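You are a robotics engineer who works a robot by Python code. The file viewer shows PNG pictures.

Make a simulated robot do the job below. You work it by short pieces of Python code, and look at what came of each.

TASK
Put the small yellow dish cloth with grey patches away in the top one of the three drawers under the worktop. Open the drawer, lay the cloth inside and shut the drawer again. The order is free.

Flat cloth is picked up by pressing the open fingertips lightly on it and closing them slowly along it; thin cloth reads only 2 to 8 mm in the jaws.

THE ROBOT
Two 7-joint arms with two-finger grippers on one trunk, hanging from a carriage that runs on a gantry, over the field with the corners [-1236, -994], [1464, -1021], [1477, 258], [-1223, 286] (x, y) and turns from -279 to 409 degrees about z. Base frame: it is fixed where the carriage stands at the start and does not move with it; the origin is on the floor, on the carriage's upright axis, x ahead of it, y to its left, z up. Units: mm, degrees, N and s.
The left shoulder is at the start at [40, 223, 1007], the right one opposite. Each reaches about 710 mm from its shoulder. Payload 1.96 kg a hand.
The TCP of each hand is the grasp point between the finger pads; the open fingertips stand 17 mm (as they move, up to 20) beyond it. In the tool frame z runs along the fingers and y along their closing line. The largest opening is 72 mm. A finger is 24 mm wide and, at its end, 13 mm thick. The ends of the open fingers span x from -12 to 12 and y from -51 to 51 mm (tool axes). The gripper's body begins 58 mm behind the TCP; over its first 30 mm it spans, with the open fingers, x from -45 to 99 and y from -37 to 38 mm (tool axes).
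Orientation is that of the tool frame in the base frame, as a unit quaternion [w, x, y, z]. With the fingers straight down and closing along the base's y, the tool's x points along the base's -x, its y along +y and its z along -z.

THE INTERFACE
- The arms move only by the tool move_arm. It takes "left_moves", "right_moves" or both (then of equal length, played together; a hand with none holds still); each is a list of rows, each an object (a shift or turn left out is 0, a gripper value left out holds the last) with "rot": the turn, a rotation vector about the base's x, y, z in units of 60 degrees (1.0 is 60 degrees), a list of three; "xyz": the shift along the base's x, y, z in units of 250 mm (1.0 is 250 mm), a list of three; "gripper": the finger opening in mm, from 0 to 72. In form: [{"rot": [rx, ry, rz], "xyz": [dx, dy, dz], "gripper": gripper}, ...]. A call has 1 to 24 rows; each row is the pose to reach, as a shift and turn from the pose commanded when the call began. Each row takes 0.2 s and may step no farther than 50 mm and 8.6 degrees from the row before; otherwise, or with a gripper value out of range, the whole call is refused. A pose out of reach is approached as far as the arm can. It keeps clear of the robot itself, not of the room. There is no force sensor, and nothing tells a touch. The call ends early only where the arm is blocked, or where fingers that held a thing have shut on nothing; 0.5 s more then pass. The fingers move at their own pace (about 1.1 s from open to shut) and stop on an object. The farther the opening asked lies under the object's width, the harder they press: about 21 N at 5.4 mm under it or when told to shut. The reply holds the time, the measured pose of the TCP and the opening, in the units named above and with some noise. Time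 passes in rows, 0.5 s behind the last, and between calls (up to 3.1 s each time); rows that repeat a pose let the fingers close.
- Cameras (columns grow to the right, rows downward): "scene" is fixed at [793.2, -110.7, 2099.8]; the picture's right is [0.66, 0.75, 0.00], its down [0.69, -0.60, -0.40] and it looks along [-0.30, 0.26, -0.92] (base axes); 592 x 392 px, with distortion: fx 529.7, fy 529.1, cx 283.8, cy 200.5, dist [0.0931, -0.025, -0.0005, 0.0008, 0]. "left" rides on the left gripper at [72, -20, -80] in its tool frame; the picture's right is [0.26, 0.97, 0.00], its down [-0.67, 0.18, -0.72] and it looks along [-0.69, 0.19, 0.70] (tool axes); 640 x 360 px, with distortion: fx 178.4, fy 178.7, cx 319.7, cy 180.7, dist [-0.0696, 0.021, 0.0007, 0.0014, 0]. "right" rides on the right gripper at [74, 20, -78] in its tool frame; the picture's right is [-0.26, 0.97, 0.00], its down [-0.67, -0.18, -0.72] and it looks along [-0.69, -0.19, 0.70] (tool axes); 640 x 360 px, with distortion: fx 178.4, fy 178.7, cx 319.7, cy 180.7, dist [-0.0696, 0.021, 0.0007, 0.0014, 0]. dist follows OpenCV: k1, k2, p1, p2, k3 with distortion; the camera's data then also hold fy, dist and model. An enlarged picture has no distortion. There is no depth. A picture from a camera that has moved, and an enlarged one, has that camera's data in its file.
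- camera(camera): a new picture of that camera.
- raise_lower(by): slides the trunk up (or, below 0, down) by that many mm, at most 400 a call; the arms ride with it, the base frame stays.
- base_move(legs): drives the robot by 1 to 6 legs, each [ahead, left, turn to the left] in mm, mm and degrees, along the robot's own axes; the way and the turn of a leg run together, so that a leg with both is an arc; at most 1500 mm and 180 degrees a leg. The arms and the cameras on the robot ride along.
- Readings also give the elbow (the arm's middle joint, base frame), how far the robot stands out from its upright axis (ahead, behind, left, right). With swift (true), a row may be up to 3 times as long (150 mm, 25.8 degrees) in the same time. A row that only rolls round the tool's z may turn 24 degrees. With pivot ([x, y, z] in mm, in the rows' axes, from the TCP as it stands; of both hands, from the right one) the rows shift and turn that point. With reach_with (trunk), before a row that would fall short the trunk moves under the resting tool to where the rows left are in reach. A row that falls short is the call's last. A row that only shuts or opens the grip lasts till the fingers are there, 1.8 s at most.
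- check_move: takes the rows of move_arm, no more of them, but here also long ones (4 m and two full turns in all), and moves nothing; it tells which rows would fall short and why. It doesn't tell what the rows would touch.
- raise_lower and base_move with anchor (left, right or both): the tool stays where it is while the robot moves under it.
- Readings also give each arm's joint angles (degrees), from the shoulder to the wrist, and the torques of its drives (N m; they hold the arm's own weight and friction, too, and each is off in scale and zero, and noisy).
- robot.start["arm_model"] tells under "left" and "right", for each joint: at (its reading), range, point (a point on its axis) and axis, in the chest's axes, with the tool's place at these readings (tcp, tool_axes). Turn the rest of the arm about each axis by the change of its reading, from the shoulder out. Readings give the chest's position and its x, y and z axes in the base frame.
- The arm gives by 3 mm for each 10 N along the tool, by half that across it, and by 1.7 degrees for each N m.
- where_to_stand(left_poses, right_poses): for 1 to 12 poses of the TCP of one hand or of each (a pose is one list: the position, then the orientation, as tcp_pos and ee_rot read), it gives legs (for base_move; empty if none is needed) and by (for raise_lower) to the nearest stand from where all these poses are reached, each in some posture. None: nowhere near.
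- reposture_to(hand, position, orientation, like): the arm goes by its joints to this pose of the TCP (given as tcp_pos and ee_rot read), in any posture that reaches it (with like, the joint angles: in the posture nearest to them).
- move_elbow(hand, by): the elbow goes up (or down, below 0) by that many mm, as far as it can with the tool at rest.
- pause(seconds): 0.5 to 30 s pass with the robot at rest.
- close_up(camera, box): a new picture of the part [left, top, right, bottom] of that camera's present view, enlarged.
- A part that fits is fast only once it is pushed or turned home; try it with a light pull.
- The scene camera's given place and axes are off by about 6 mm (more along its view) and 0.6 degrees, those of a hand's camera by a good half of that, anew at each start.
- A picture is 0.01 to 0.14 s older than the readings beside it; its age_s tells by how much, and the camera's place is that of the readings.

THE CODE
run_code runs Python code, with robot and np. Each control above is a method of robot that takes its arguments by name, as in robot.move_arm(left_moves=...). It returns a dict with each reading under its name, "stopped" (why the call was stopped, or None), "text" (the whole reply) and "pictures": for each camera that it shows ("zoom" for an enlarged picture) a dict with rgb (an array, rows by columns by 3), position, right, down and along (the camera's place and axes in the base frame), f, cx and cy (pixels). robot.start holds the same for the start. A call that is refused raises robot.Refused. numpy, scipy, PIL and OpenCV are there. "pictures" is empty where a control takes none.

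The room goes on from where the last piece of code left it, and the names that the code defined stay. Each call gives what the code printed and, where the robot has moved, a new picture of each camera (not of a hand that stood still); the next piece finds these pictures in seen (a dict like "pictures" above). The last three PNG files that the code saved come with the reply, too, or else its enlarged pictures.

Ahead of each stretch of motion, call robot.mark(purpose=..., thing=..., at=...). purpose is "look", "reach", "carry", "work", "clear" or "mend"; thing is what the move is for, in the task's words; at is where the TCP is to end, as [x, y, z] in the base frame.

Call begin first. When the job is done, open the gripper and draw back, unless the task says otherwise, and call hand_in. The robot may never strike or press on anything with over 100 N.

Request:
begin()

```text
The code runs in /workdir/runs/start0.
time: 0.0
left_tcp_pos: [296.5, 399.2, 1090.7]
left_ee_rot: [0.0, 0.0, 1.0, 0.0]
left_finger_gap: 72.2
left_joint angles: [169.6, 1.0, -53.0, 86.8, -63.5, -81.4, 10.6]
left_joint torques: [7.02, -4.84, -0.53, -5.97, -0.02, -0.03, 0.04]
left_elbow: [101.7, 248.0, 1260.8]
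right_tcp_pos: [369.2, -10.9, 988.4]
right_ee_rot: [0.0, 0.0, 1.0, 0.0]
right_finger_gap: 71.8
right_joint angles: [153.2, -6.7, 47.7, 85.5, 40.4, -65.9, 8.3]
right_joint torques: [9.98, 5.64, 1.82, -5.32, 0.08, 0.03, -0.06]
right_elbow: [170.0, -176.4, 1225.3]
trunk travel left (down, up): [-330.0, 510.0]
robot x, y, heading: [0.0, -0.0, 0.0]
stands out: [413.0, 94.0, 451.0, 280.0]
chest position: [-0.7, 0.6, 1006.6]
chest axes: [[1.0, 0.0, 0.0], [0.0, 1.0, 0.0], [0.0, 0.0, 1.0]]
at 0 s; pictures: scene, right, left
```

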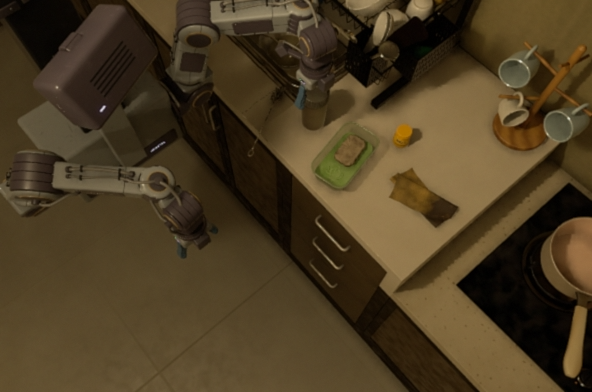

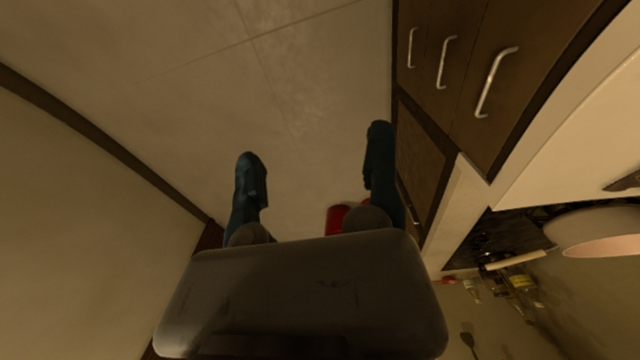

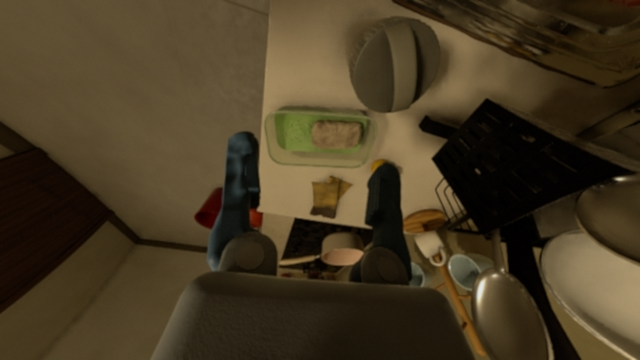

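```python
import numpy as np, cv2
from PIL import Image
S=robot.start
print(S.keys())
print(S['arm_model'])
for k,p in S['pictures'].items():
    print(k,{a:(b if a!='rgb' else b.shape) for a,b in p.items()})
z1=robot.close_up(camera='scene',box=[270,180,420,310])
z2=robot.close_up(camera='scene',box=[365,140,485,240])
z3=robot.close_up(camera='right',box=[380,0,640,200])
for i,z in enumerate((z1,z2,z3)):
    p=z['pictures']['zoom']; print({a:(b if a!='rgb' else b.shape) for a,b in p.items()})
    Image.fromarray(p['rgb']).save(f'z{i}.png')
```

```text
dict_keys(['stopped', 'text', 'time', 'left_tcp_pos', 'left_ee_rot', 'left_finger_gap', 'left_joint angles', 'left_joint torques', 'left_elbow', 'right_tcp_pos', 'right_ee_rot', 'right_finger_gap', 'right_joint angles', 'right_joint torques', 'right_elbow', 'trunk travel left (down, up)', 'robot x, y, heading', 'stands out', 'chest position', 'chest axes', 'pictures', 'arm_model'])
{'left': {'at': [169.6, 0.96, -52.98, 86.8, -63.47, -81.37, 10.62], 'range': [[-66.0, 170.0], [-23.0, 147.0], [-147.0, 147.0], [2.0, 144.0], [-84.0, 84.0], [-115.0, 115.0], [-172.0, 172.0]], 'point': [[40.0, 157.9, 0.0], [40.0, 222.7, 0.0], [54.1, 224.0, 76.9], [103.4, 249.2, 252.9], [229.7, 411.2, 266.8], [297.1, 398.6, 256.4], [297.1, 398.6, 201.4]], 'axis': [[0.0, -1.0, 0.0], [-0.9836, 0.0, 0.1805], [-0.1805, -0.0167, -0.9834], [-0.7871, 0.602, 0.1343], [0.1473, -0.0279, 0.9887], [-0.1843, -0.9829, -0.0003], [-0.0001, -0.0003, 1.0]], 'slides': [False, False, False, False, False, False, False], 'tcp': [297.2, 398.6, 83.4], 'tool_axes': [[-1.0, -0.0001, -0.0001], [-0.0001, 1.0, 0.0003], [0.0001, 0.0003, -1.0]]}, 'right': {'at': [153.15, -6.69, 47.7, 85.52, 40.38, -65.93, 8.29], 'range': [[-66.0, 170.0], [-23.0, 147.0], [-147.0, 147.0], [2.0, 144.0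], [-84.0, 84.0], [-115.0, 115.0], [-172.0, 172.0]], 'point': [[40.0, -157.9, 0.0], [40.0, -222.7, 0.0], [75.1, -213.6, 69.3], [172.5, -171.9, 220.4], [305.0, -19.0, 182.4], [367.7, -9.9, 154.1], [367.7, -9.9, 99.1]], 'axis': [[0.0, -1.0, 0.0], [0.8922, 0.0, -0.4516], [0.4485, 0.1165, 0.8861], [-0.6954, 0.6684, 0.2641], [-0.4033, -0.0588, -0.9132], [0.1443, -0.9895, 0.0], [0.0004, 0.0001, -1.0]], 'slides': [False, False, False, False, False, False, False], 'tcp': [367.8, -9.9, -18.9], 'tool_axes': [[-1.0, -0.0002, -0.0004], [-0.0002, 1.0, 0.0001], [0.0004, 0.0001, -1.0]]}}
scene {'position': array([ 793.2, -110.7, 2099.8]), 'right': array([0.6562, 0.7546, 0.    ]), 'down': array([ 0.6927, -0.6023, -0.3967]), 'along': array([-0.2993,  0.2603, -0.918 ]), 'f': 529.7, 'cx': 283.8, 'cy': 200.5, 'fy': 529.1, 'dist': array([ 0.0931, -0.025 , -0.0005,  0.0008,  0.    ]), 'model': 'radial', 'age_s': 0.032, 'rgb': (392, 592, 3)}
right {'position': array([ 295.2,    8.8, 1066.2]), 'right': array([0.261 , 0.9653, 0.0013]), 'down': array([ 0.6737, -0.1831,  0.716 ]), 'along': array([ 0.6914, -0.186 , -0.6982]), 'f': 178.4, 'cx': 319.7, 'cy': 180.7, 'fy': 178.7, 'dist': array([-0.0696,  0.021 ,  0.0007,  0.0014,  0.    ]), 'model': 'radial', 'age_s': 0.042, 'rgb': (360, 640, 3)}
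left {'position': array([ 224.3,  378. , 1170.2]), 'right': array([-0.2612,  0.9653,  0.0012]), 'down': array([0.6746, 0.1817, 0.7154]), 'along': array([ 0.6904,  0.1877, -0.6987]), 'f': 178.4, 'cx': 319.7, 'cy': 180.7, 'fy': 178.7, 'dist': array([-0.0696,  0.021 ,  0.0007,  0.0014,  0.    ]), 'model': 'radial', 'age_s': 0.045, 'rgb': (360, 640, 3)}
{'position': array([ 793.2, -110.7, 2099.8]), 'right': array([0.6562, 0.7546, 0.    ]), 'down': array([ 0.6927, -0.6023, -0.3967]), 'along': array([-0.2993,  0.2603, -0.918 ]), 'f': 1602.4, 'cx': 112.2, 'cy': 62.1, 'age_s': 0.032, 'rgb': (393, 592, 3)}
{'position': array([ 793.2, -110.7, 2099.8]), 'right': array([0.6562, 0.7546, 0.    ]), 'down': array([ 0.6927, -0.6023, -0.3967]), 'along': array([-0.2993,  0.2603, -0.918 ]), 'f': 2084.1, 'cx': -253.8, 'cy': 237.3, 'age_s': 0.032, 'rgb': (393, 592, 3)}
{'position': array([ 295.2,    8.8, 1066.2]), 'right': array([0.261 , 0.9653, 0.0013]), 'down': array([ 0.6737, -0.1831,  0.716 ]), 'along': array([ 0.6914, -0.186 , -0.6982]), 'f': 302.8, 'cx': -3.0, 'cy': 324.1, 'age_s': 0.042, 'rgb': (358, 640, 3)}
at 0 s; pictures: z0.png, z1.png, z2.png
```

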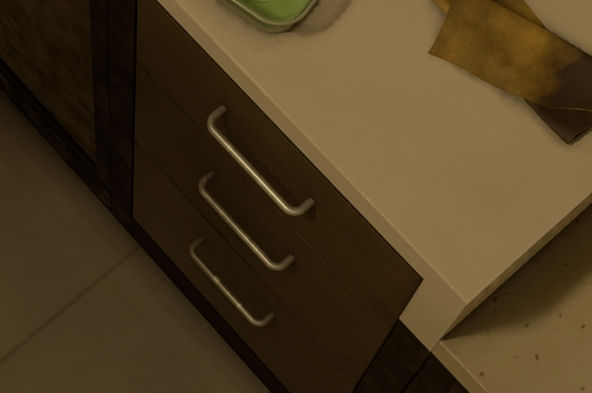

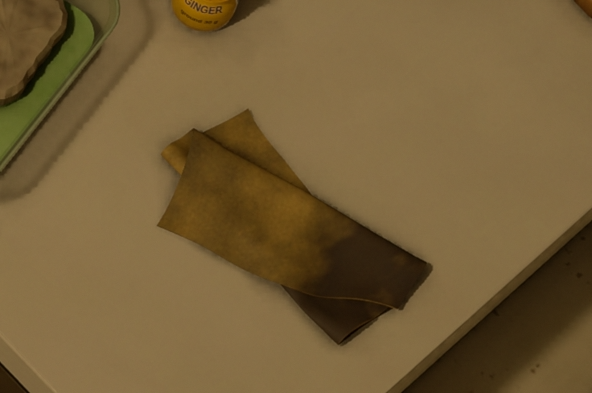

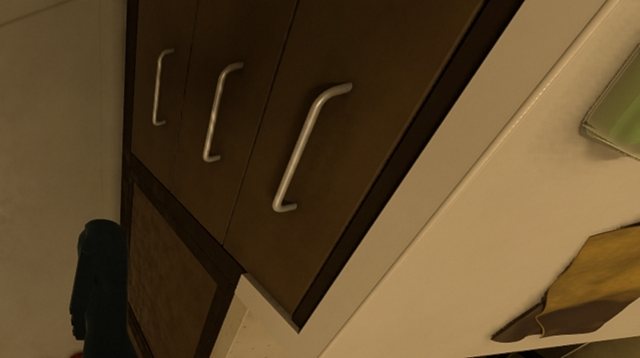

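```python
def ray(p,u,v):
    f=p['f']; fy=p.get('fy',f)
    if 'dist' in p and p['dist'] is not None:
        K=np.array([[f,0,p['cx']],[0,fy,p['cy']],[0,0,1.]])
        x,y=cv2.undistortPointsIter(np.array([[[u,v]]],float),K,np.array(p['dist'],float),None,None,(3,100,1e-9))[0,0]
    else:
        x,y=(u-p['cx'])/f,(v-p['cy'])/fy
    d=np.array(p['along'])+x*np.array(p['right'])+y*np.array(p['down'])
    return np.array(p['position'],float),d/np.linalg.norm(d)
def tri(*rs):
    A=np.zeros((3,3));b=np.zeros(3)
    for o,d in rs:
        M=np.eye(3)-np.outer(d,d);A+=M;b+=M@o
    X=np.linalg.solve(A,b)
    return X.round(1),[round(float(np.linalg.norm(np.cross(X-o,d))),1) for o,d in rs]
def hit(r,ax,val):
    o,d=r; return (o+d*(val-o[ax])/d[ax]).round(1)
def proj(p,X):
    X=np.atleast_2d(np.array(X,float))-p['position']
    c=np.stack([X@p['right'],X@p['down'],X@p['along']],1)
    f=p['f']; fy=p.get('fy',f)
    K=np.array([[f,0,p['cx']],[0,fy,p['cy']],[0,0,1.]])
    d=np.array(p['dist'],float) if 'dist' in p else np.zeros(5)
    return cv2.projectPoints(c,np.zeros(3),np.zeros(3),K,d)[0][:,0]
def save(p,name,g=0.65,s=2):
    a=(255*(p['rgb']/255.)**g).astype(np.uint8)
    a=cv2.resize(a,None,fx=s,fy=s,interpolation=cv2.INTER_CUBIC)
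    Image.fromarray(a).save(name)
def zoom(cam,box): return robot.close_up(camera=cam,box=box)['pictures']['zoom']
Z1,Z2,Z3=[z['pictures']['zoom'] for z in (z1,z2,z3)]
print('handle foot -x',tri(ray(Z1,223,108),ray(Z3,350,87)))
print('handle foot +x',tri(ray(Z1,311,202),ray(Z3,295,207)))
print('bar -x',tri(ray(Z1,211,124),ray(Z3,320,99)))
print('bar +x',tri(ray(Z1,294,212),ray(Z3,277,208)))
print('h2 foot -x',tri(ray(Z1,212,174),ray(Z3,242,65)))
print('h2 foot +x',tri(ray(Z1,293,257),ray(Z3,219,158)))
print('worktop corner',tri(ray(Z1,468,306),ray(Z3,325,359)))
print('drawer top corner',tri(ray(Z1,421,279),ray(Z3,292,317)))
ZA=zoom('right',[440,20,560,140]); ZB=zoom('left',[280,150,400,240]); ZC=zoom('right',[440,120,640,260])
save(ZA,'a.png');save(ZB,'b.png');save(ZC,'c.png')
```

```text
handle foot -x (array([437.1, 338.4, 684.2]), [0.7, 0.7])
handle foot +x (array([561.1, 334. , 689.1]), [1.7, 1.7])
bar -x (array([441.6, 318.8, 680.1]), [2.2, 2.2])
bar +x (array([557.9, 315.1, 686.8]), [2.8, 2.8])
h2 foot -x (array([437.2, 338.6, 493.7]), [1.3, 1.3])
h2 foot +x (array([561.3, 336.6, 498.9]), [3.9, 3.9])
worktop corner (array([725.2, 339.9, 814.8]), [9.7, 9.7])
drawer top corner (array([686.1, 331.4, 766.1]), [3.0, 3.0])
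at 0 s; pictures: a.png, b.png, c.png
```

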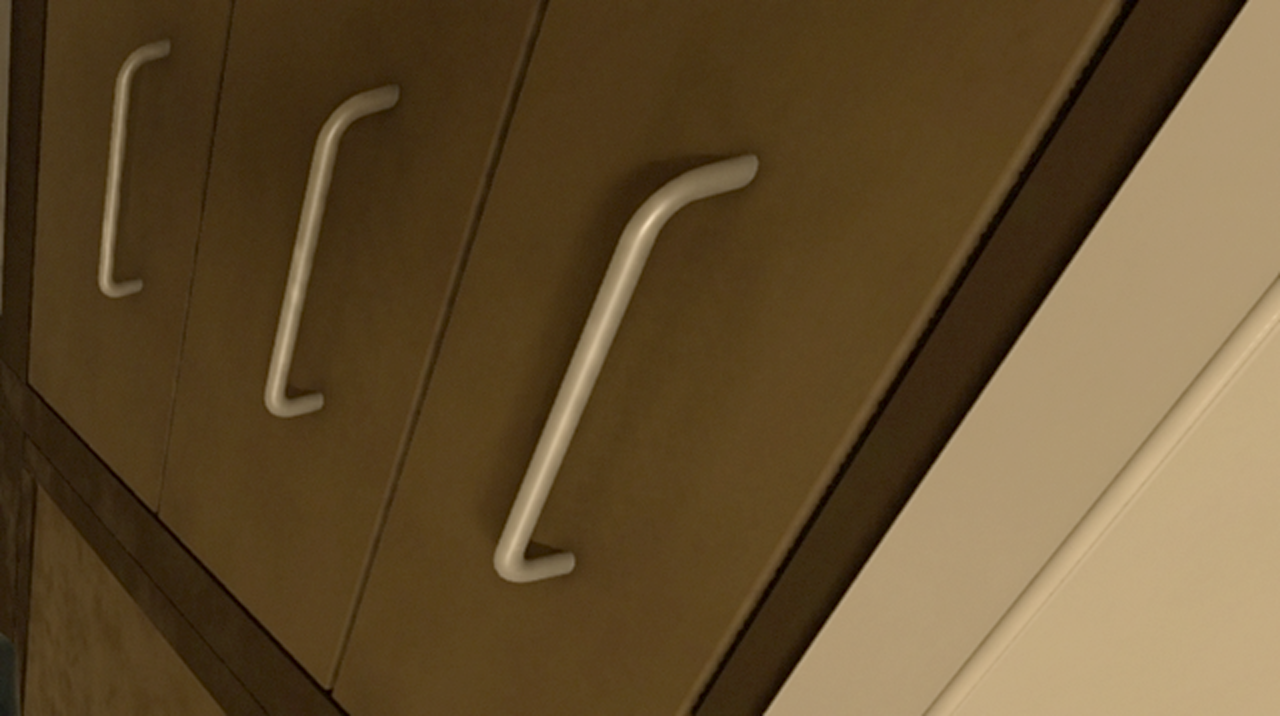

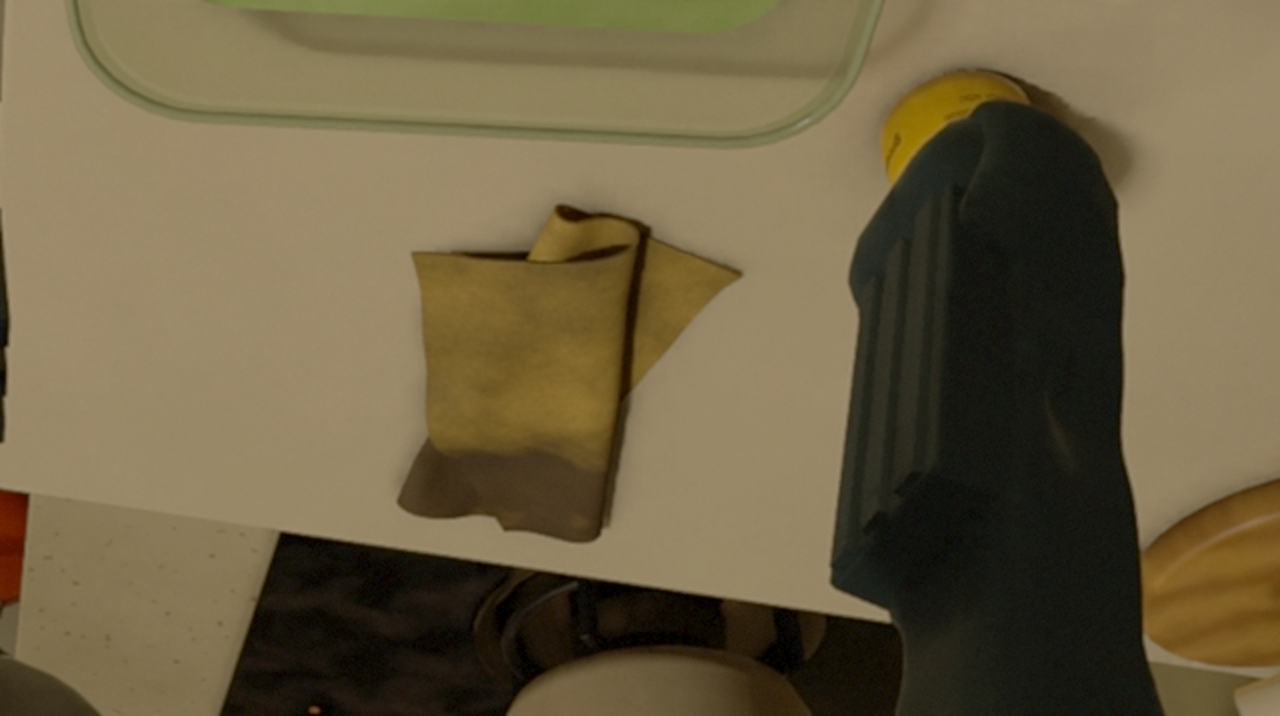

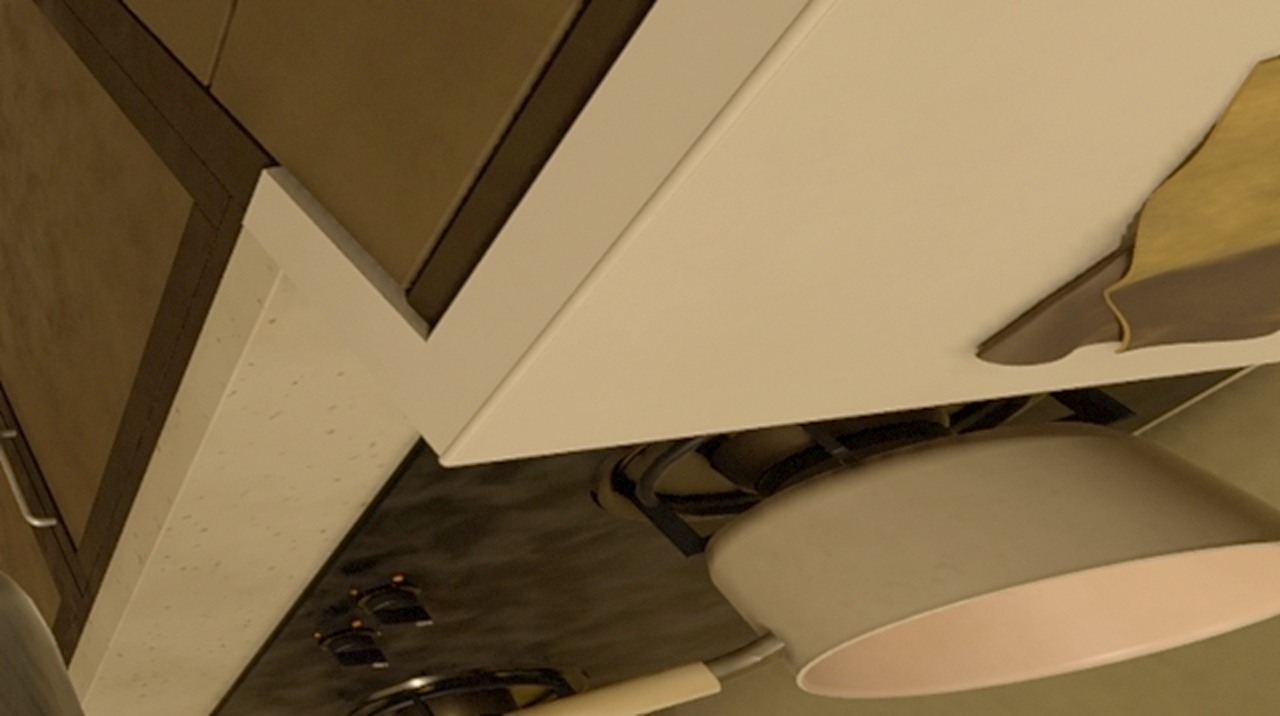

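```python
def r2(p,u,v,s=2): return ray(p,(u+.5)/s-.5,(v+.5)/s-.5)
print('cloth near-left corner',tri(ray(Z2,157,226),r2(ZB,413,253),r2(ZC,1256,60)))
print('  left+right',tri(r2(ZB,413,253),r2(ZC,1256,60)))
print('cloth tip',tri(ray(Z2,249,109),r2(ZB,742,272)))
print('cloth far-left',tri(ray(Z2,340,345),r2(ZB,399,502),r2(ZC,978,352)))
print('  left+right',tri(r2(ZB,399,502),r2(ZC,978,352)))
print('cloth far-mid corner',tri(ray(Z2,402,310),r2(ZB,503,530),r2(ZC,1122,351)))
print('  left+right',tri(r2(ZB,503,530),r2(ZC,1122,351)))
print('cloth far-right',tri(ray(Z2,432,265),r2(ZB,598,538)))
print('cloth near-right fold',tri(ray(Z2,194,129),r2(ZB,636,238)))
print('cloth near fold2',tri(ray(Z2,163,152),r2(ZB,558,208)))
print('worktop corner',tri(ray(Z1,468,306),r2(ZC,444,463)))
print('under corner',tri(ray(Z1,422,279),r2(ZC,428,340)))
print('side low corner',tri(ray(Z1,399,319),r2(ZC,263,170)))
print('foot-x',tri(ray(Z1,223,108),r2(ZA,752,168)),'foot+x',tri(ray(Z1,311,202),r2(ZA,570,562)))
P=S['pictures']
save(P['scene'],'a.png');save(P['left'],'b.png');save(P['right'],'c.png')
```

```text
cloth near-left corner (array([553.4, 450.8, 841.5]), [4.8, 6.2, 5.9])
  left+right (array([548.9, 445.2, 844.3]), [4.9, 4.9])
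cloth tip (array([535.8, 558.7, 845.7]), [3.0, 3.0])
cloth far-left (array([690.2, 477.8, 845.8]), [4.7, 7.1, 7.0])
  left+right (array([684. , 471.9, 848.4]), [6.1, 6.1])
cloth far-mid corner (array([699.6, 524.9, 847.1]), [4.9, 7.0, 6.3])
  left+right (array([690.5, 516.6, 851.3]), [5.0, 5.0])
cloth far-right (array([693.3, 560.4, 854.1]), [3.7, 3.7])
cloth near-right fold (array([523.3, 515.8, 852.9]), [3.5, 3.5])
cloth near fold2 (array([520.7, 489.1, 849.2]), [4.2, 4.2])
worktop corner (array([732. , 322.1, 833.4]), [2.5, 2.5])
under corner (array([688.6, 323.4, 793.6]), [2.4, 2.4])
side low corner (array([690.7, 324.6, 658.3]), [3.6, 3.6])
foot-x (array([436.9, 338.7, 683.6]), [0.5, 0.5]) foot+x (array([560.6, 334.7, 687.3]), [1.5, 1.5])
at 0 s; pictures: a.png, b.png, c.png
```

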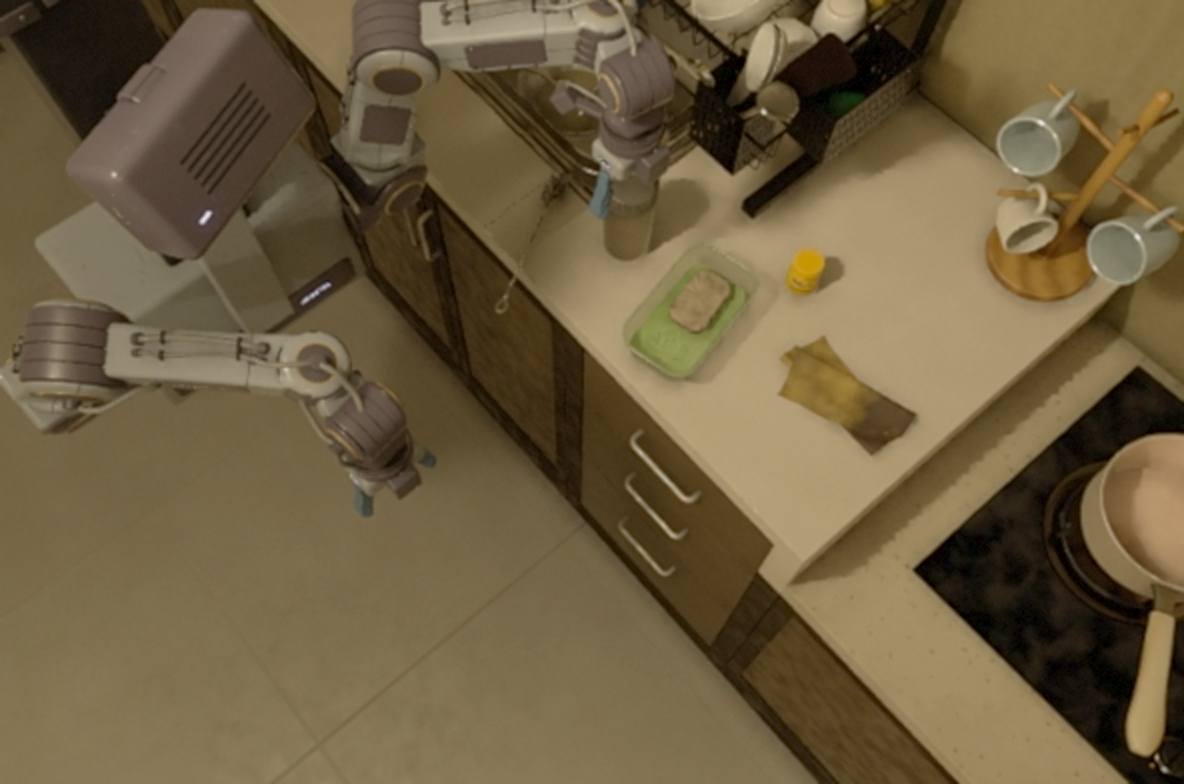

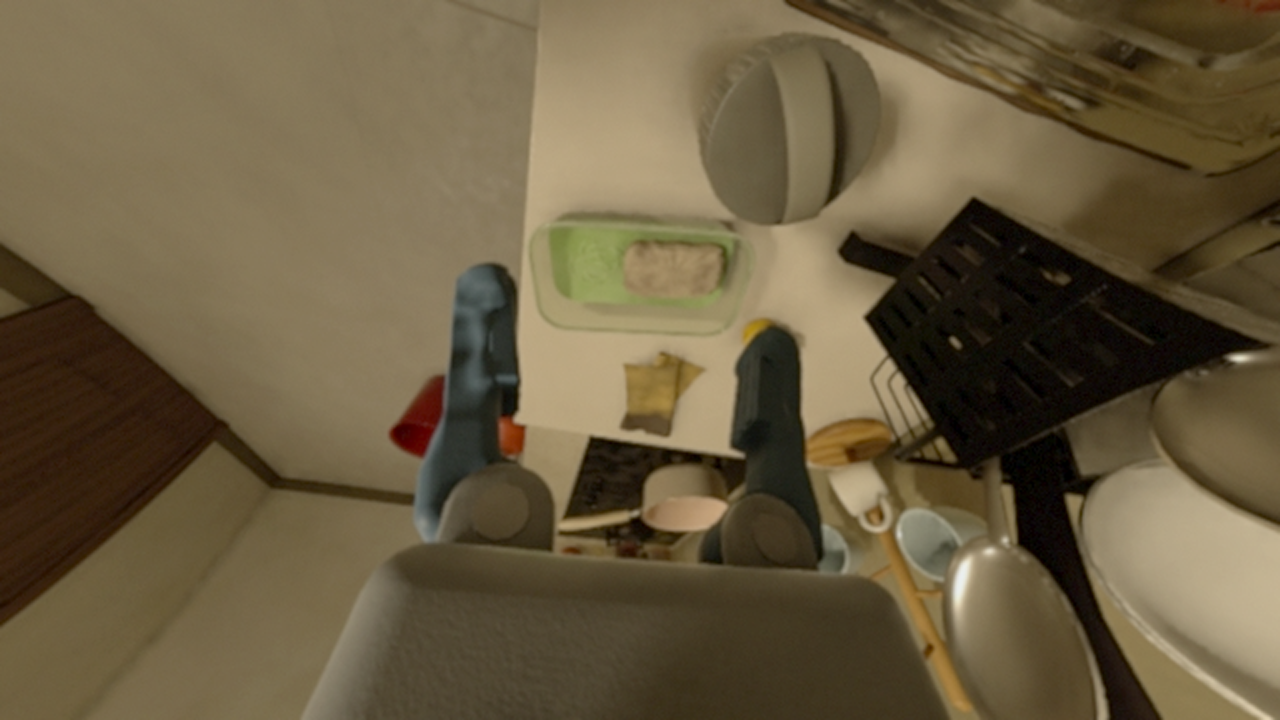

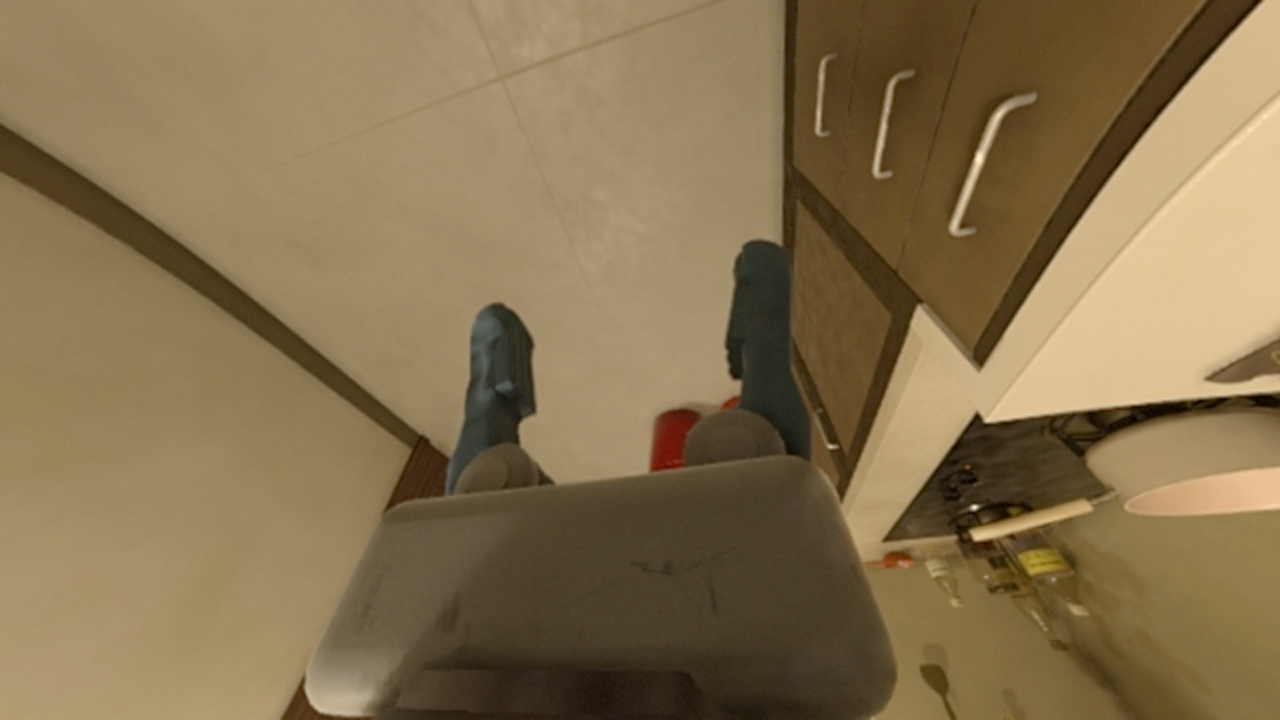

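```python
from scipy.spatial.transform import Rotation as Rot, Slerp
from scipy.optimize import least_squares
ZR=zoom('scene',[0,0,300,230]); 
im=(255*(ZR['rgb']/255.)**0.6).astype(np.uint8); im=cv2.resize(im,None,fx=2,fy=2,interpolation=cv2.INTER_CUBIC)
for z in range(400,1501,100):
    u,v=proj(ZR,[0,0,z])[0]*2; cv2.circle(im,(int(u),int(v)),3,(255,0,0),-1); cv2.putText(im,str(z),(int(u)+4,int(v)),0,0.4,(255,255,0))
for X in ([40,223,1007],[40,-223,1007],S['left_tcp_pos'],S['right_tcp_pos'],S['left_elbow'],S['right_elbow']):
    u,v=proj(ZR,X)[0]*2; cv2.circle(im,(int(u),int(v)),4,(0,255,0),-1)
Image.fromarray(im).save('a.png')
AM=S['arm_model']
def fk(h,q):
    m=AM[h]; R=np.eye(3); t=np.zeros(3); pts=[]
    for i in range(7):
        p=np.array(m['point'][i]); a=np.array(m['axis'][i]); a=a/np.linalg.norm(a)
        pts.append(R@p+t)
        Ri=Rot.from_rotvec(a*np.radians(q[i]-m['at'][i])).as_matrix()
        t=R@(p-Ri@p)+t; R=R@Ri
    return R@np.array(m['tcp'])+t, R@np.array(m['tool_axes']).T, np.array(pts)
def Q(R): 
    q=R.as_quat(); return [float(q[3]),float(q[0]),float(q[1]),float(q[2])]
def RQ(q): return Rot.from_quat([q[1],q[2],q[3],q[0]])
DOWN=RQ([0,0,1,0])
def rx(a): return Rot.from_euler('x',a,degrees=True)
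def ry(a): return Rot.from_euler('y',a,degrees=True)
def rz(a): return Rot.from_euler('z',a,degrees=True)
print(fk('right',[0]*7)); print(fk('left',[0]*7))
Rh=rx(75)*DOWN
r=robot.where_to_stand(left_poses=[[610,505,860]+Q(rz(12)*DOWN),[610,505,1000]+Q(rz(12)*DOWN),[500,220,700]+Q(DOWN)],right_poses=[[499,308,685]+Q(Rh),[499,70,685]+Q(Rh),[499,70,685]+Q(Rh)])
print(r['text'])
print('bottle top',tri(r2(P['left'],790,130),r2(P['scene'],632,185)), 'bottle base',hit(r2(P['scene'],627,240),2,840))
```

```text
(array([  39.97537725, -222.70562926, -707.03019901]), array([[-1.00000009e+00, -3.51785750e-05,  1.25544019e-04],
       [-3.52210356e-05,  1.00000002e+00, -1.96593604e-05],
       [-1.25523329e-04, -1.95837758e-05, -1.00000008e+00]]), array([[  40.        , -157.9       ,    0.        ],
       [  40.        , -222.7       ,    0.        ],
       [  39.98387029, -222.71171736,  -78.21323163],
       [  12.20825897, -222.66225151, -260.65602532],
       [  39.94216415, -222.64076721, -464.64006892],
       [  39.92342359, -222.68815272, -534.03017919],
       [  39.90776501, -222.69150075, -589.03017686]]))
(array([  40.14879049,  222.59322244, -706.94464742]), array([[-9.99999998e-01, -1.24321048e-04, -9.52506873e-05],
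       [-1.24343400e-04,  1.00000004e+00, -8.02286182e-05],
       [ 9.52906590e-05, -8.02067763e-05, -1.00000004e+00]]), array([[  40.        ,  157.9       ,    0.        ],
       [  40.        ,  222.7       ,    0.        ],
       [  40.01356479,  222.6899274 ,  -78.19277278],
       [  12.25586672,  222.67374708, -260.59628134],
       [  40.08250287,  222.63205817, -464.59279254],
       [  40.07943251,  222.65973089, -533.94464345],
       [  40.07182921,  222.63808727, -588.94463867]]))
legs: [[225.0, 150.0, 0.0]]
by: 0.0
bottle top (array([246.9, 468.8, 959. ]), [3.6, 3.6]) bottle base [252.1 467.8 840. ]
at 0 s; pictures: scene, a.png
```

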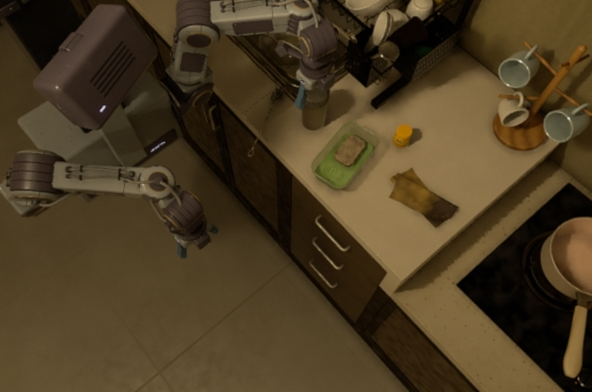

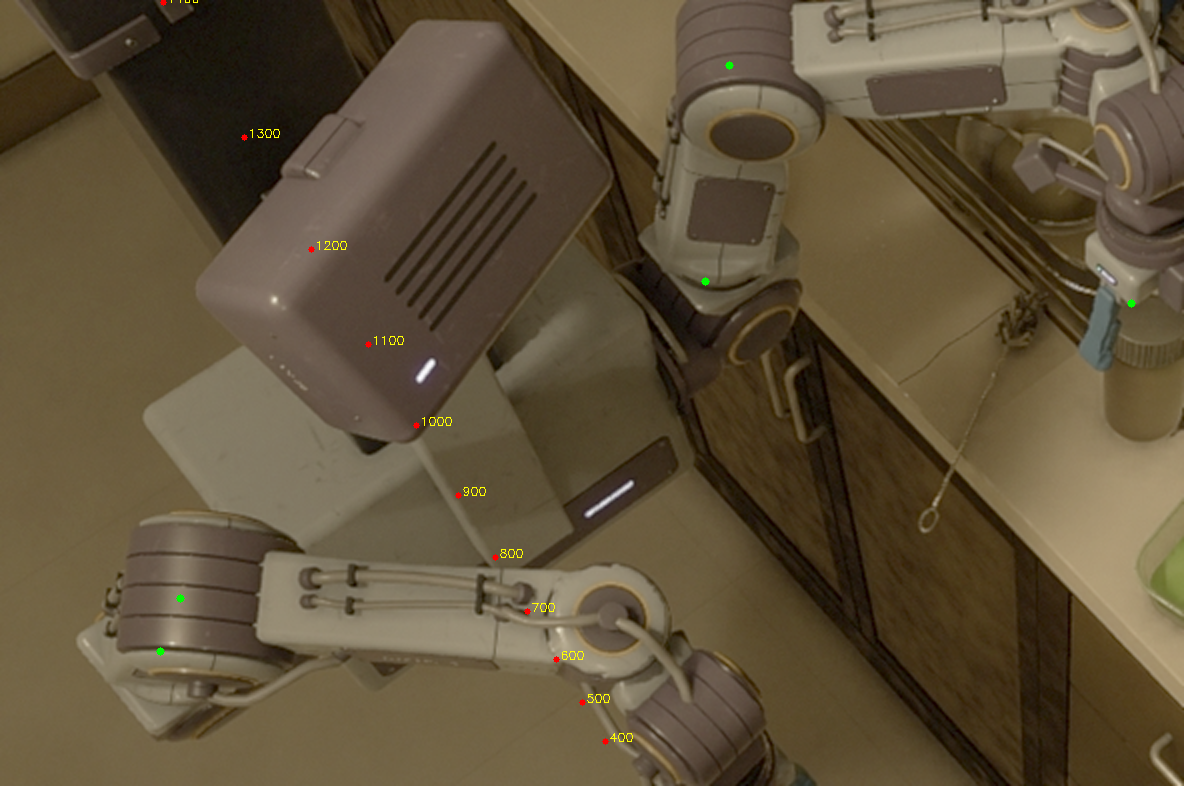

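```python
def ik(h,X,R,q0,wc=0.02):
    rg=np.array(AM[h]['range']); q0=np.clip(q0,rg[:,0]+.01,rg[:,1]-.01); mid=rg.mean(1); half=(rg[:,1]-rg[:,0])/2
    Rm=R.as_matrix()
    def f(q):
        p,Rq,_=fk(h,q)
        return np.r_[p-X, 300*Rot.from_matrix(Rq@Rm.T).as_rotvec(), 0.02*(q-q0), 20*wc*((q-mid)/half)**4]
    s=least_squares(f,q0,bounds=(rg[:,0],rg[:,1]),max_nfev=30)
    return s.x,np.linalg.norm(s.fun[:6]),np.min(half-np.abs(s.x-mid))
def tochest(st,X,R):
    Rb=rz(st[2]); return Rb.inv().apply(np.array(X,float)-[st[0],st[1],1007+st[3]]),Rb.inv()*R
def track(h,st,poses,n=4):
    q=np.array(AM[h]['at']); X0,R0,_=fk(h,q); R0=Rot.from_matrix(R0); out=[]
    for X,R in poses:
        X,R=tochest(st,X,R); em=0
        for t in np.linspace(0,1,n+1)[1:]:
            q,e,m=ik(h,X0+(X-X0)*t,Rot.from_rotvec((R*R0.inv()).as_rotvec()*t)*R0,q); em=max(em,e)
        X0,R0=X,R
        el=rz(st[2]).apply(fk(h,q)[2][3])+[st[0],st[1],1007+st[3]]
        out.append((round(em,1),round(m),q.round().tolist(),el.round().tolist()))
    return out
import time
for st in [(225,100,0,0),(300,50,15,0),(330,50,30,0),(400,0,45,0)]:
    t=time.time()
    print(st)
    for o in track('right',st,[([499,240,700],Rh),([499,308,685],Rh),([499,70,685],Rh)]): print('  R',o)
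    for o in track('left',st,[([600,500,950],rz(12)*DOWN),([610,505,860],rz(12)*DOWN),([600,480,1000],rz(12)*DOWN),([500,220,980],DOWN),([500,220,660],DOWN)]): print('  L',o)
    print(time.time()-t)
```

```text
(225, 100, 0, 0)
  R (np.float64(0.0), 31, [72.0, 8.0, 47.0, 93.0, -29.0, -0.0, -21.0], [507.0, -140.0, 908.0])
  R (np.float64(0.0), 19, [65.0, -4.0, 52.0, 77.0, -24.0, -1.0, -18.0], [492.0, -82.0, 882.0])
  R (np.float64(0.0), 39, [77.0, 36.0, 33.0, 105.0, -36.0, -19.0, -32.0], [475.0, -262.0, 936.0])
  L (np.float64(0.0), 22, [146.0, -1.0, -52.0, 92.0, -52.0, -55.0, 12.0], [426.0, 338.0, 1213.0])
  L (np.float64(0.0), 23, [134.0, -0.0, -50.0, 95.0, -47.0, -40.0, 7.0], [466.0, 344.0, 1174.0])
  L (np.float64(0.0), 17, [153.0, -1.0, -48.0, 88.0, -53.0, -64.0, 18.0], [399.0, 337.0, 1232.0])
  L (np.float64(58.3), 0, [170.0, -23.0, -10.0, 107.0, -60.0, -60.0, 46.0], [334.0, 225.0, 1240.0])
  L (np.float64(0.0), 15, [117.0, -8.0, 22.0, 121.0, 16.0, 3.0, 18.0], [505.0, 276.0, 1100.0])
0.6027655601501465
(300, 50, 15, 0)
  R (np.float64(0.0), 29, [68.0, 6.0, 40.0, 104.0, -44.0, 24.0, -30.0], [624.0, -104.0, 888.0])
  R (np.float64(0.0), 19, [62.0, -4.0, 48.0, 87.0, -34.0, 21.0, -22.0], [599.0, -61.0, 870.0])
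  R (np.float64(0.0), 23, [67.0, 35.0, 22.0, 121.0, -57.0, 2.0, -51.0], [618.0, -241.0, 897.0])
  L (np.float64(0.0), 19, [144.0, -4.0, -46.0, 88.0, -54.0, -55.0, 7.0], [444.0, 320.0, 1207.0])
  L (np.float64(0.0), 19, [132.0, -4.0, -44.0, 91.0, -48.0, -42.0, 2.0], [480.0, 329.0, 1169.0])
  L (np.float64(0.0), 18, [152.0, -3.0, -40.0, 85.0, -53.0, -65.0, 12.0], [416.0, 315.0, 1228.0])
  L (np.float64(86.8), 0, [170.0, -23.0, -10.0, 106.0, -68.0, -63.0, 39.0], [373.0, 199.0, 1240.0])
  L (np.float64(0.0), 16, [115.0, -7.0, 28.0, 127.0, 23.0, 10.0, 8.0], [528.0, 295.0, 1092.0])
0.5752508640289307
(330, 50, 30, 0)
  R (np.float64(0.0), 21, [58.0, 13.0, 38.0, 113.0, -63.0, 32.0, -49.0], [677.0, -55.0, 854.0])
  R (np.float64(0.0), 28, [57.0, 5.0, 47.0, 97.0, -48.0, 33.0, -35.0], [659.0, -21.0, 849.0])
  R (np.float64(0.0), 13, [47.0, 43.0, 24.0, 126.0, -71.0, 1.0, -70.0], [671.0, -206.0, 853.0])
  L (np.float64(0.0), 15, [141.0, -8.0, -30.0, 76.0, -55.0, -60.0, 12.0], [423.0, 335.0, 1194.0])
  L (np.float64(0.0), 12, [130.0, -11.0, -31.0, 80.0, -46.0, -47.0, 6.0], [455.0, 339.0, 1156.0])
  L (np.float64(0.0), 18, [148.0, -5.0, -22.0, 75.0, -50.0, -70.0, 14.0], [397.0, 331.0, 1216.0])
  L (np.float64(84.3), 0, [170.0, -23.0, 5.0, 98.0, -70.0, -66.0, 43.0], [365.0, 207.0, 1238.0])
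  L (np.float64(0.0), 5, [117.0, -18.0, 32.0, 122.0, 21.0, 5.0, 3.0], [499.0, 293.0, 1094.0])
0.5754067897796631
(400, 0, 45, 0)
  R (np.float64(5.3), 0, [70.0, -23.0, 46.0, 106.0, 84.0, 104.0, 112.0], [650.0, 105.0, 908.0])
  R (np.float64(62.7), 0, [70.0, -23.0, 51.0, 102.0, 84.0, 100.0, 108.0], [650.0, 107.0, 913.0])
  R (np.float64(57.0), 0, [70.0, -23.0, 25.0, 127.0, 35.0, 115.0, 80.0], [657.0, 101.0, 903.0])
  L (np.float64(0.0), 18, [134.0, -5.0, -20.0, 60.0, -53.0, -68.0, 8.0], [425.0, 322.0, 1169.0])
  L (np.float64(0.0), 13, [124.0, -10.0, -25.0, 64.0, -48.0, -54.0, 2.0], [456.0, 324.0, 1131.0])
  L (np.float64(0.0), 20, [141.0, -3.0, -12.0, 60.0, -50.0, -77.0, 8.0], [408.0, 312.0, 1191.0])
  L (np.float64(92.5), 0, [170.0, -23.0, -2.0, 100.0, -73.0, -65.0, 24.0], [391.0, 163.0, 1239.0])
  L (np.float64(0.0), 9, [115.0, -14.0, 31.0, 126.0, 22.0, 9.0, -15.0], [492.0, 299.0, 1092.0])
0.5880968570709229
at 0 s; pictures: none, as the robot has not moved
```

```python
import itertools
res=[]
t=time.time()
for st in itertools.product((170,220,270),(0,50,100),(-10,0,10),(0,80)):
    a=track('right',st,[([499,240,700],Rh),([499,308,685],Rh),([499,60,685],Rh)],n=3)
    b=track('left',st,[([600,500,950],rz(15)*DOWN),([615,505,860],rz(15)*DOWN),([600,480,990],rz(12)*DOWN),([530,215,970],DOWN),([510,215,640],DOWN)],n=2)
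    res.append((max(o[0] for o in a+b),min(o[1] for o in a),min(o[1] for o in b),st))
res.sort(key=lambda r:(r[0]>1,-min(r[1],r[2])))
for r in res[:25]: print(r)
print(time.time()-t)
```

```text
(np.float64(0.0), 6, 7, (170, 0, 10, 0))
(np.float64(0.0), 6, 1, (170, 50, 0, 0))
(np.float64(0.0), 18, 0, (170, 50, 10, 0))
(np.float64(0.1), 5, 0, (170, 50, 10, 80))
(np.float64(0.0), 17, 0, (170, 100, 0, 0))
(np.float64(0.0), 6, 0, (170, 100, 0, 80))
(np.float64(0.0), 28, 0, (170, 100, 10, 0))
(np.float64(0.0), 20, 0, (170, 100, 10, 80))
(np.float64(0.2), 0, 0, (220, 50, 0, 80))
(np.float64(0.0), 11, 0, (220, 50, 10, 80))
(np.float64(0.0), 12, 0, (220, 100, 0, 80))
(np.float64(0.0), 22, 0, (220, 100, 10, 80))
(np.float64(0.0), 11, 0, (270, 50, 10, 80))
(np.float64(0.0), 14, 0, (270, 100, 0, 80))
(np.float64(0.0), 21, 0, (270, 100, 10, 80))
(np.float64(53.5), 0, 0, (170, 0, -10, 0))
(np.float64(83.8), 0, 0, (170, 0, -10, 80))
(np.float64(17.3), 0, 5, (170, 0, 0, 0))
(np.float64(53.2), 0, 0, (170, 0, 0, 80))
(np.float64(24.4), 0, 5, (170, 0, 10, 80))
(np.float64(15.0), 0, 0, (170, 50, -10, 0))
(np.float64(49.2), 0, 0, (170, 50, -10, 80))
(np.float64(20.4), 0, 0, (170, 50, 0, 80))
(np.float64(6.0), 5, 0, (170, 100, -10, 0))
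(np.float64(19.2), 0, 0, (170, 100, -10, 80))
21.26232933998108
at 0 s; pictures: none, as the robot has not moved
```

```python
for st in [(170,80,5,0),(200,80,5,0),(200,100,0,0),(200,100,5,60)]:
    print(st)
    for o in track('right',st,[([499,240,700],Rh),([499,308,685],Rh),([499,60,685],Rh)]): print('  R',o)
    for o in track('left',st,[([600,500,950],rz(15)*DOWN),([615,505,860],rz(15)*DOWN),([600,480,980],rz(12)*DOWN),([560,280,970],ry(-10)*DOWN),([540,215,880],ry(-10)*DOWN),([510,215,640],DOWN)]): print('  L',o)
# room direction from the long worktop edge
sc=P['scene']
ZE=zoom('scene',[200,80,410,300]); save(ZE,'a.png')
ZF=zoom('left',[220,0,340,240]); save(ZF,'b.png')
ZG=zoom('right',[440,0,640,220]); save(ZG,'c.png')
```

```text
(170, 80, 5, 0)
  R (np.float64(0.0), 32, [72.0, 9.0, 49.0, 83.0, -28.0, -6.0, -15.0], [473.0, -137.0, 911.0])
  R (np.float64(0.0), 19, [65.0, -4.0, 54.0, 65.0, -23.0, -8.0, -12.0], [452.0, -76.0, 884.0])
  R (np.float64(0.0), 47, [77.0, 37.0, 36.0, 97.0, -36.0, -22.0, -26.0], [448.0, -265.0, 936.0])
  L (np.float64(0.0), 33, [137.0, 10.0, -33.0, 64.0, -46.0, -68.0, 23.0], [376.0, 382.0, 1176.0])
  L (np.float64(0.0), 33, [125.0, 10.0, -34.0, 64.0, -43.0, -56.0, 20.0], [407.0, 383.0, 1132.0])
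  L (np.float64(0.0), 30, [140.0, 9.0, -30.0, 63.0, -46.0, -73.0, 23.0], [366.0, 376.0, 1188.0])
  L (np.float64(0.0), 0, [163.0, -23.0, -17.0, 103.0, -44.0, -46.0, 23.0], [294.0, 220.0, 1232.0])
  L (np.float64(0.0), 2, [161.0, -21.0, 8.0, 114.0, -18.0, -32.0, 22.0], [303.0, 218.0, 1227.0])
  L (np.float64(0.0), 6, [112.0, -17.0, 11.0, 100.0, 4.0, -11.0, 14.0], [436.0, 246.0, 1076.0])
(200, 80, 5, 0)
  R (np.float64(0.0), 32, [72.0, 9.0, 47.0, 89.0, -30.0, -0.0, -18.0], [503.0, -138.0, 910.0])
  R (np.float64(0.0), 19, [65.0, -4.0, 52.0, 72.0, -25.0, -2.0, -14.0], [483.0, -80.0, 884.0])
  R (np.float64(0.0), 41, [77.0, 38.0, 33.0, 103.0, -38.0, -18.0, -30.0], [476.0, -268.0, 937.0])
  L (np.float64(0.0), 28, [141.0, 5.0, -40.0, 75.0, -49.0, -62.0, 20.0], [396.0, 363.0, 1193.0])
  L (np.float64(0.0), 28, [128.0, 5.0, -40.0, 75.0, -45.0, -49.0, 17.0], [431.0, 365.0, 1151.0])
  L (np.float64(0.0), 25, [145.0, 4.0, -37.0, 74.0, -50.0, -67.0, 21.0], [383.0, 355.0, 1206.0])
  L (np.float64(0.8), 0, [170.0, -23.0, -14.0, 112.0, -40.0, -45.0, 19.0], [297.0, 216.0, 1241.0])
  L (np.float64(2.5), 3, [167.0, -20.0, 11.0, 122.0, -16.0, -29.0, 22.0], [311.0, 219.0, 1237.0])
  L (np.float64(0.0), 6, [114.0, -17.0, 13.0, 108.0, 5.0, -5.0, 15.0], [465.0, 246.0, 1082.0])
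(200, 100, 0, 0)
  R (np.float64(0.0), 31, [72.0, 8.0, 48.0, 88.0, -28.0, -5.0, -18.0], [483.0, -139.0, 910.0])
  R (np.float64(0.0), 18, [65.0, -5.0, 53.0, 72.0, -23.0, -6.0, -16.0], [467.0, -80.0, 884.0])
  R (np.float64(0.0), 44, [78.0, 36.0, 35.0, 100.0, -35.0, -24.0, -29.0], [449.0, -265.0, 938.0])
  L (np.float64(0.0), 25, [144.0, 2.0, -48.0, 84.0, -50.0, -58.0, 18.0], [408.0, 354.0, 1206.0])
  L (np.float64(0.0), 26, [132.0, 3.0, -46.0, 85.0, -46.0, -45.0, 15.0], [447.0, 358.0, 1164.0])
  L (np.float64(0.0), 22, [148.0, 1.0, -45.0, 84.0, -51.0, -63.0, 20.0], [393.0, 347.0, 1218.0])
  L (np.float64(12.0), 0, [170.0, -23.0, -17.0, 114.0, -41.0, -45.0, 21.0], [308.0, 228.0, 1242.0])
  L (np.float64(13.0), 4, [166.0, -11.0, 18.0, 126.0, -3.0, -29.0, 22.0], [325.0, 264.0, 1248.0])
  L (np.float64(0.0), 10, [113.0, -13.0, 15.0, 111.0, 9.0, -2.0, 17.0], [482.0, 257.0, 1082.0])
(200, 100, 5, 60)
  R (np.float64(0.0), 32, [62.0, 9.0, 46.0, 77.0, -34.0, -8.0, -20.0], [482.0, -119.0, 928.0])
  R (np.float64(0.0), 19, [55.0, -4.0, 51.0, 58.0, -28.0, -11.0, -17.0], [455.0, -59.0, 903.0])
  R (np.float64(0.0), 40, [65.0, 35.0, 35.0, 87.0, -44.0, -26.0, -29.0], [462.0, -238.0, 952.0])
  L (np.float64(0.0), 22, [135.0, -1.0, -42.0, 84.0, -47.0, -50.0, 17.0], [417.0, 358.0, 1237.0])
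  L (np.float64(0.0), 25, [122.0, 2.0, -38.0, 80.0, -42.0, -40.0, 16.0], [450.0, 372.0, 1185.0])
  L (np.float64(0.0), 20, [140.0, -3.0, -39.0, 85.0, -47.0, -54.0, 17.0], [403.0, 347.0, 1254.0])
  L (np.float64(0.0), 0, [166.0, -23.0, -5.0, 118.0, -29.0, -34.0, 18.0], [315.0, 234.0, 1294.0])
  L (np.float64(0.0), 5, [154.0, -18.0, 19.0, 121.0, -4.0, -19.0, 23.0], [357.0, 246.0, 1276.0])
  L (np.float64(0.0), 7, [99.0, -16.0, 15.0, 95.0, 12.0, -4.0, 13.0], [476.0, 268.0, 1079.0])
at 0 s; pictures: a.png, b.png, c.png
```

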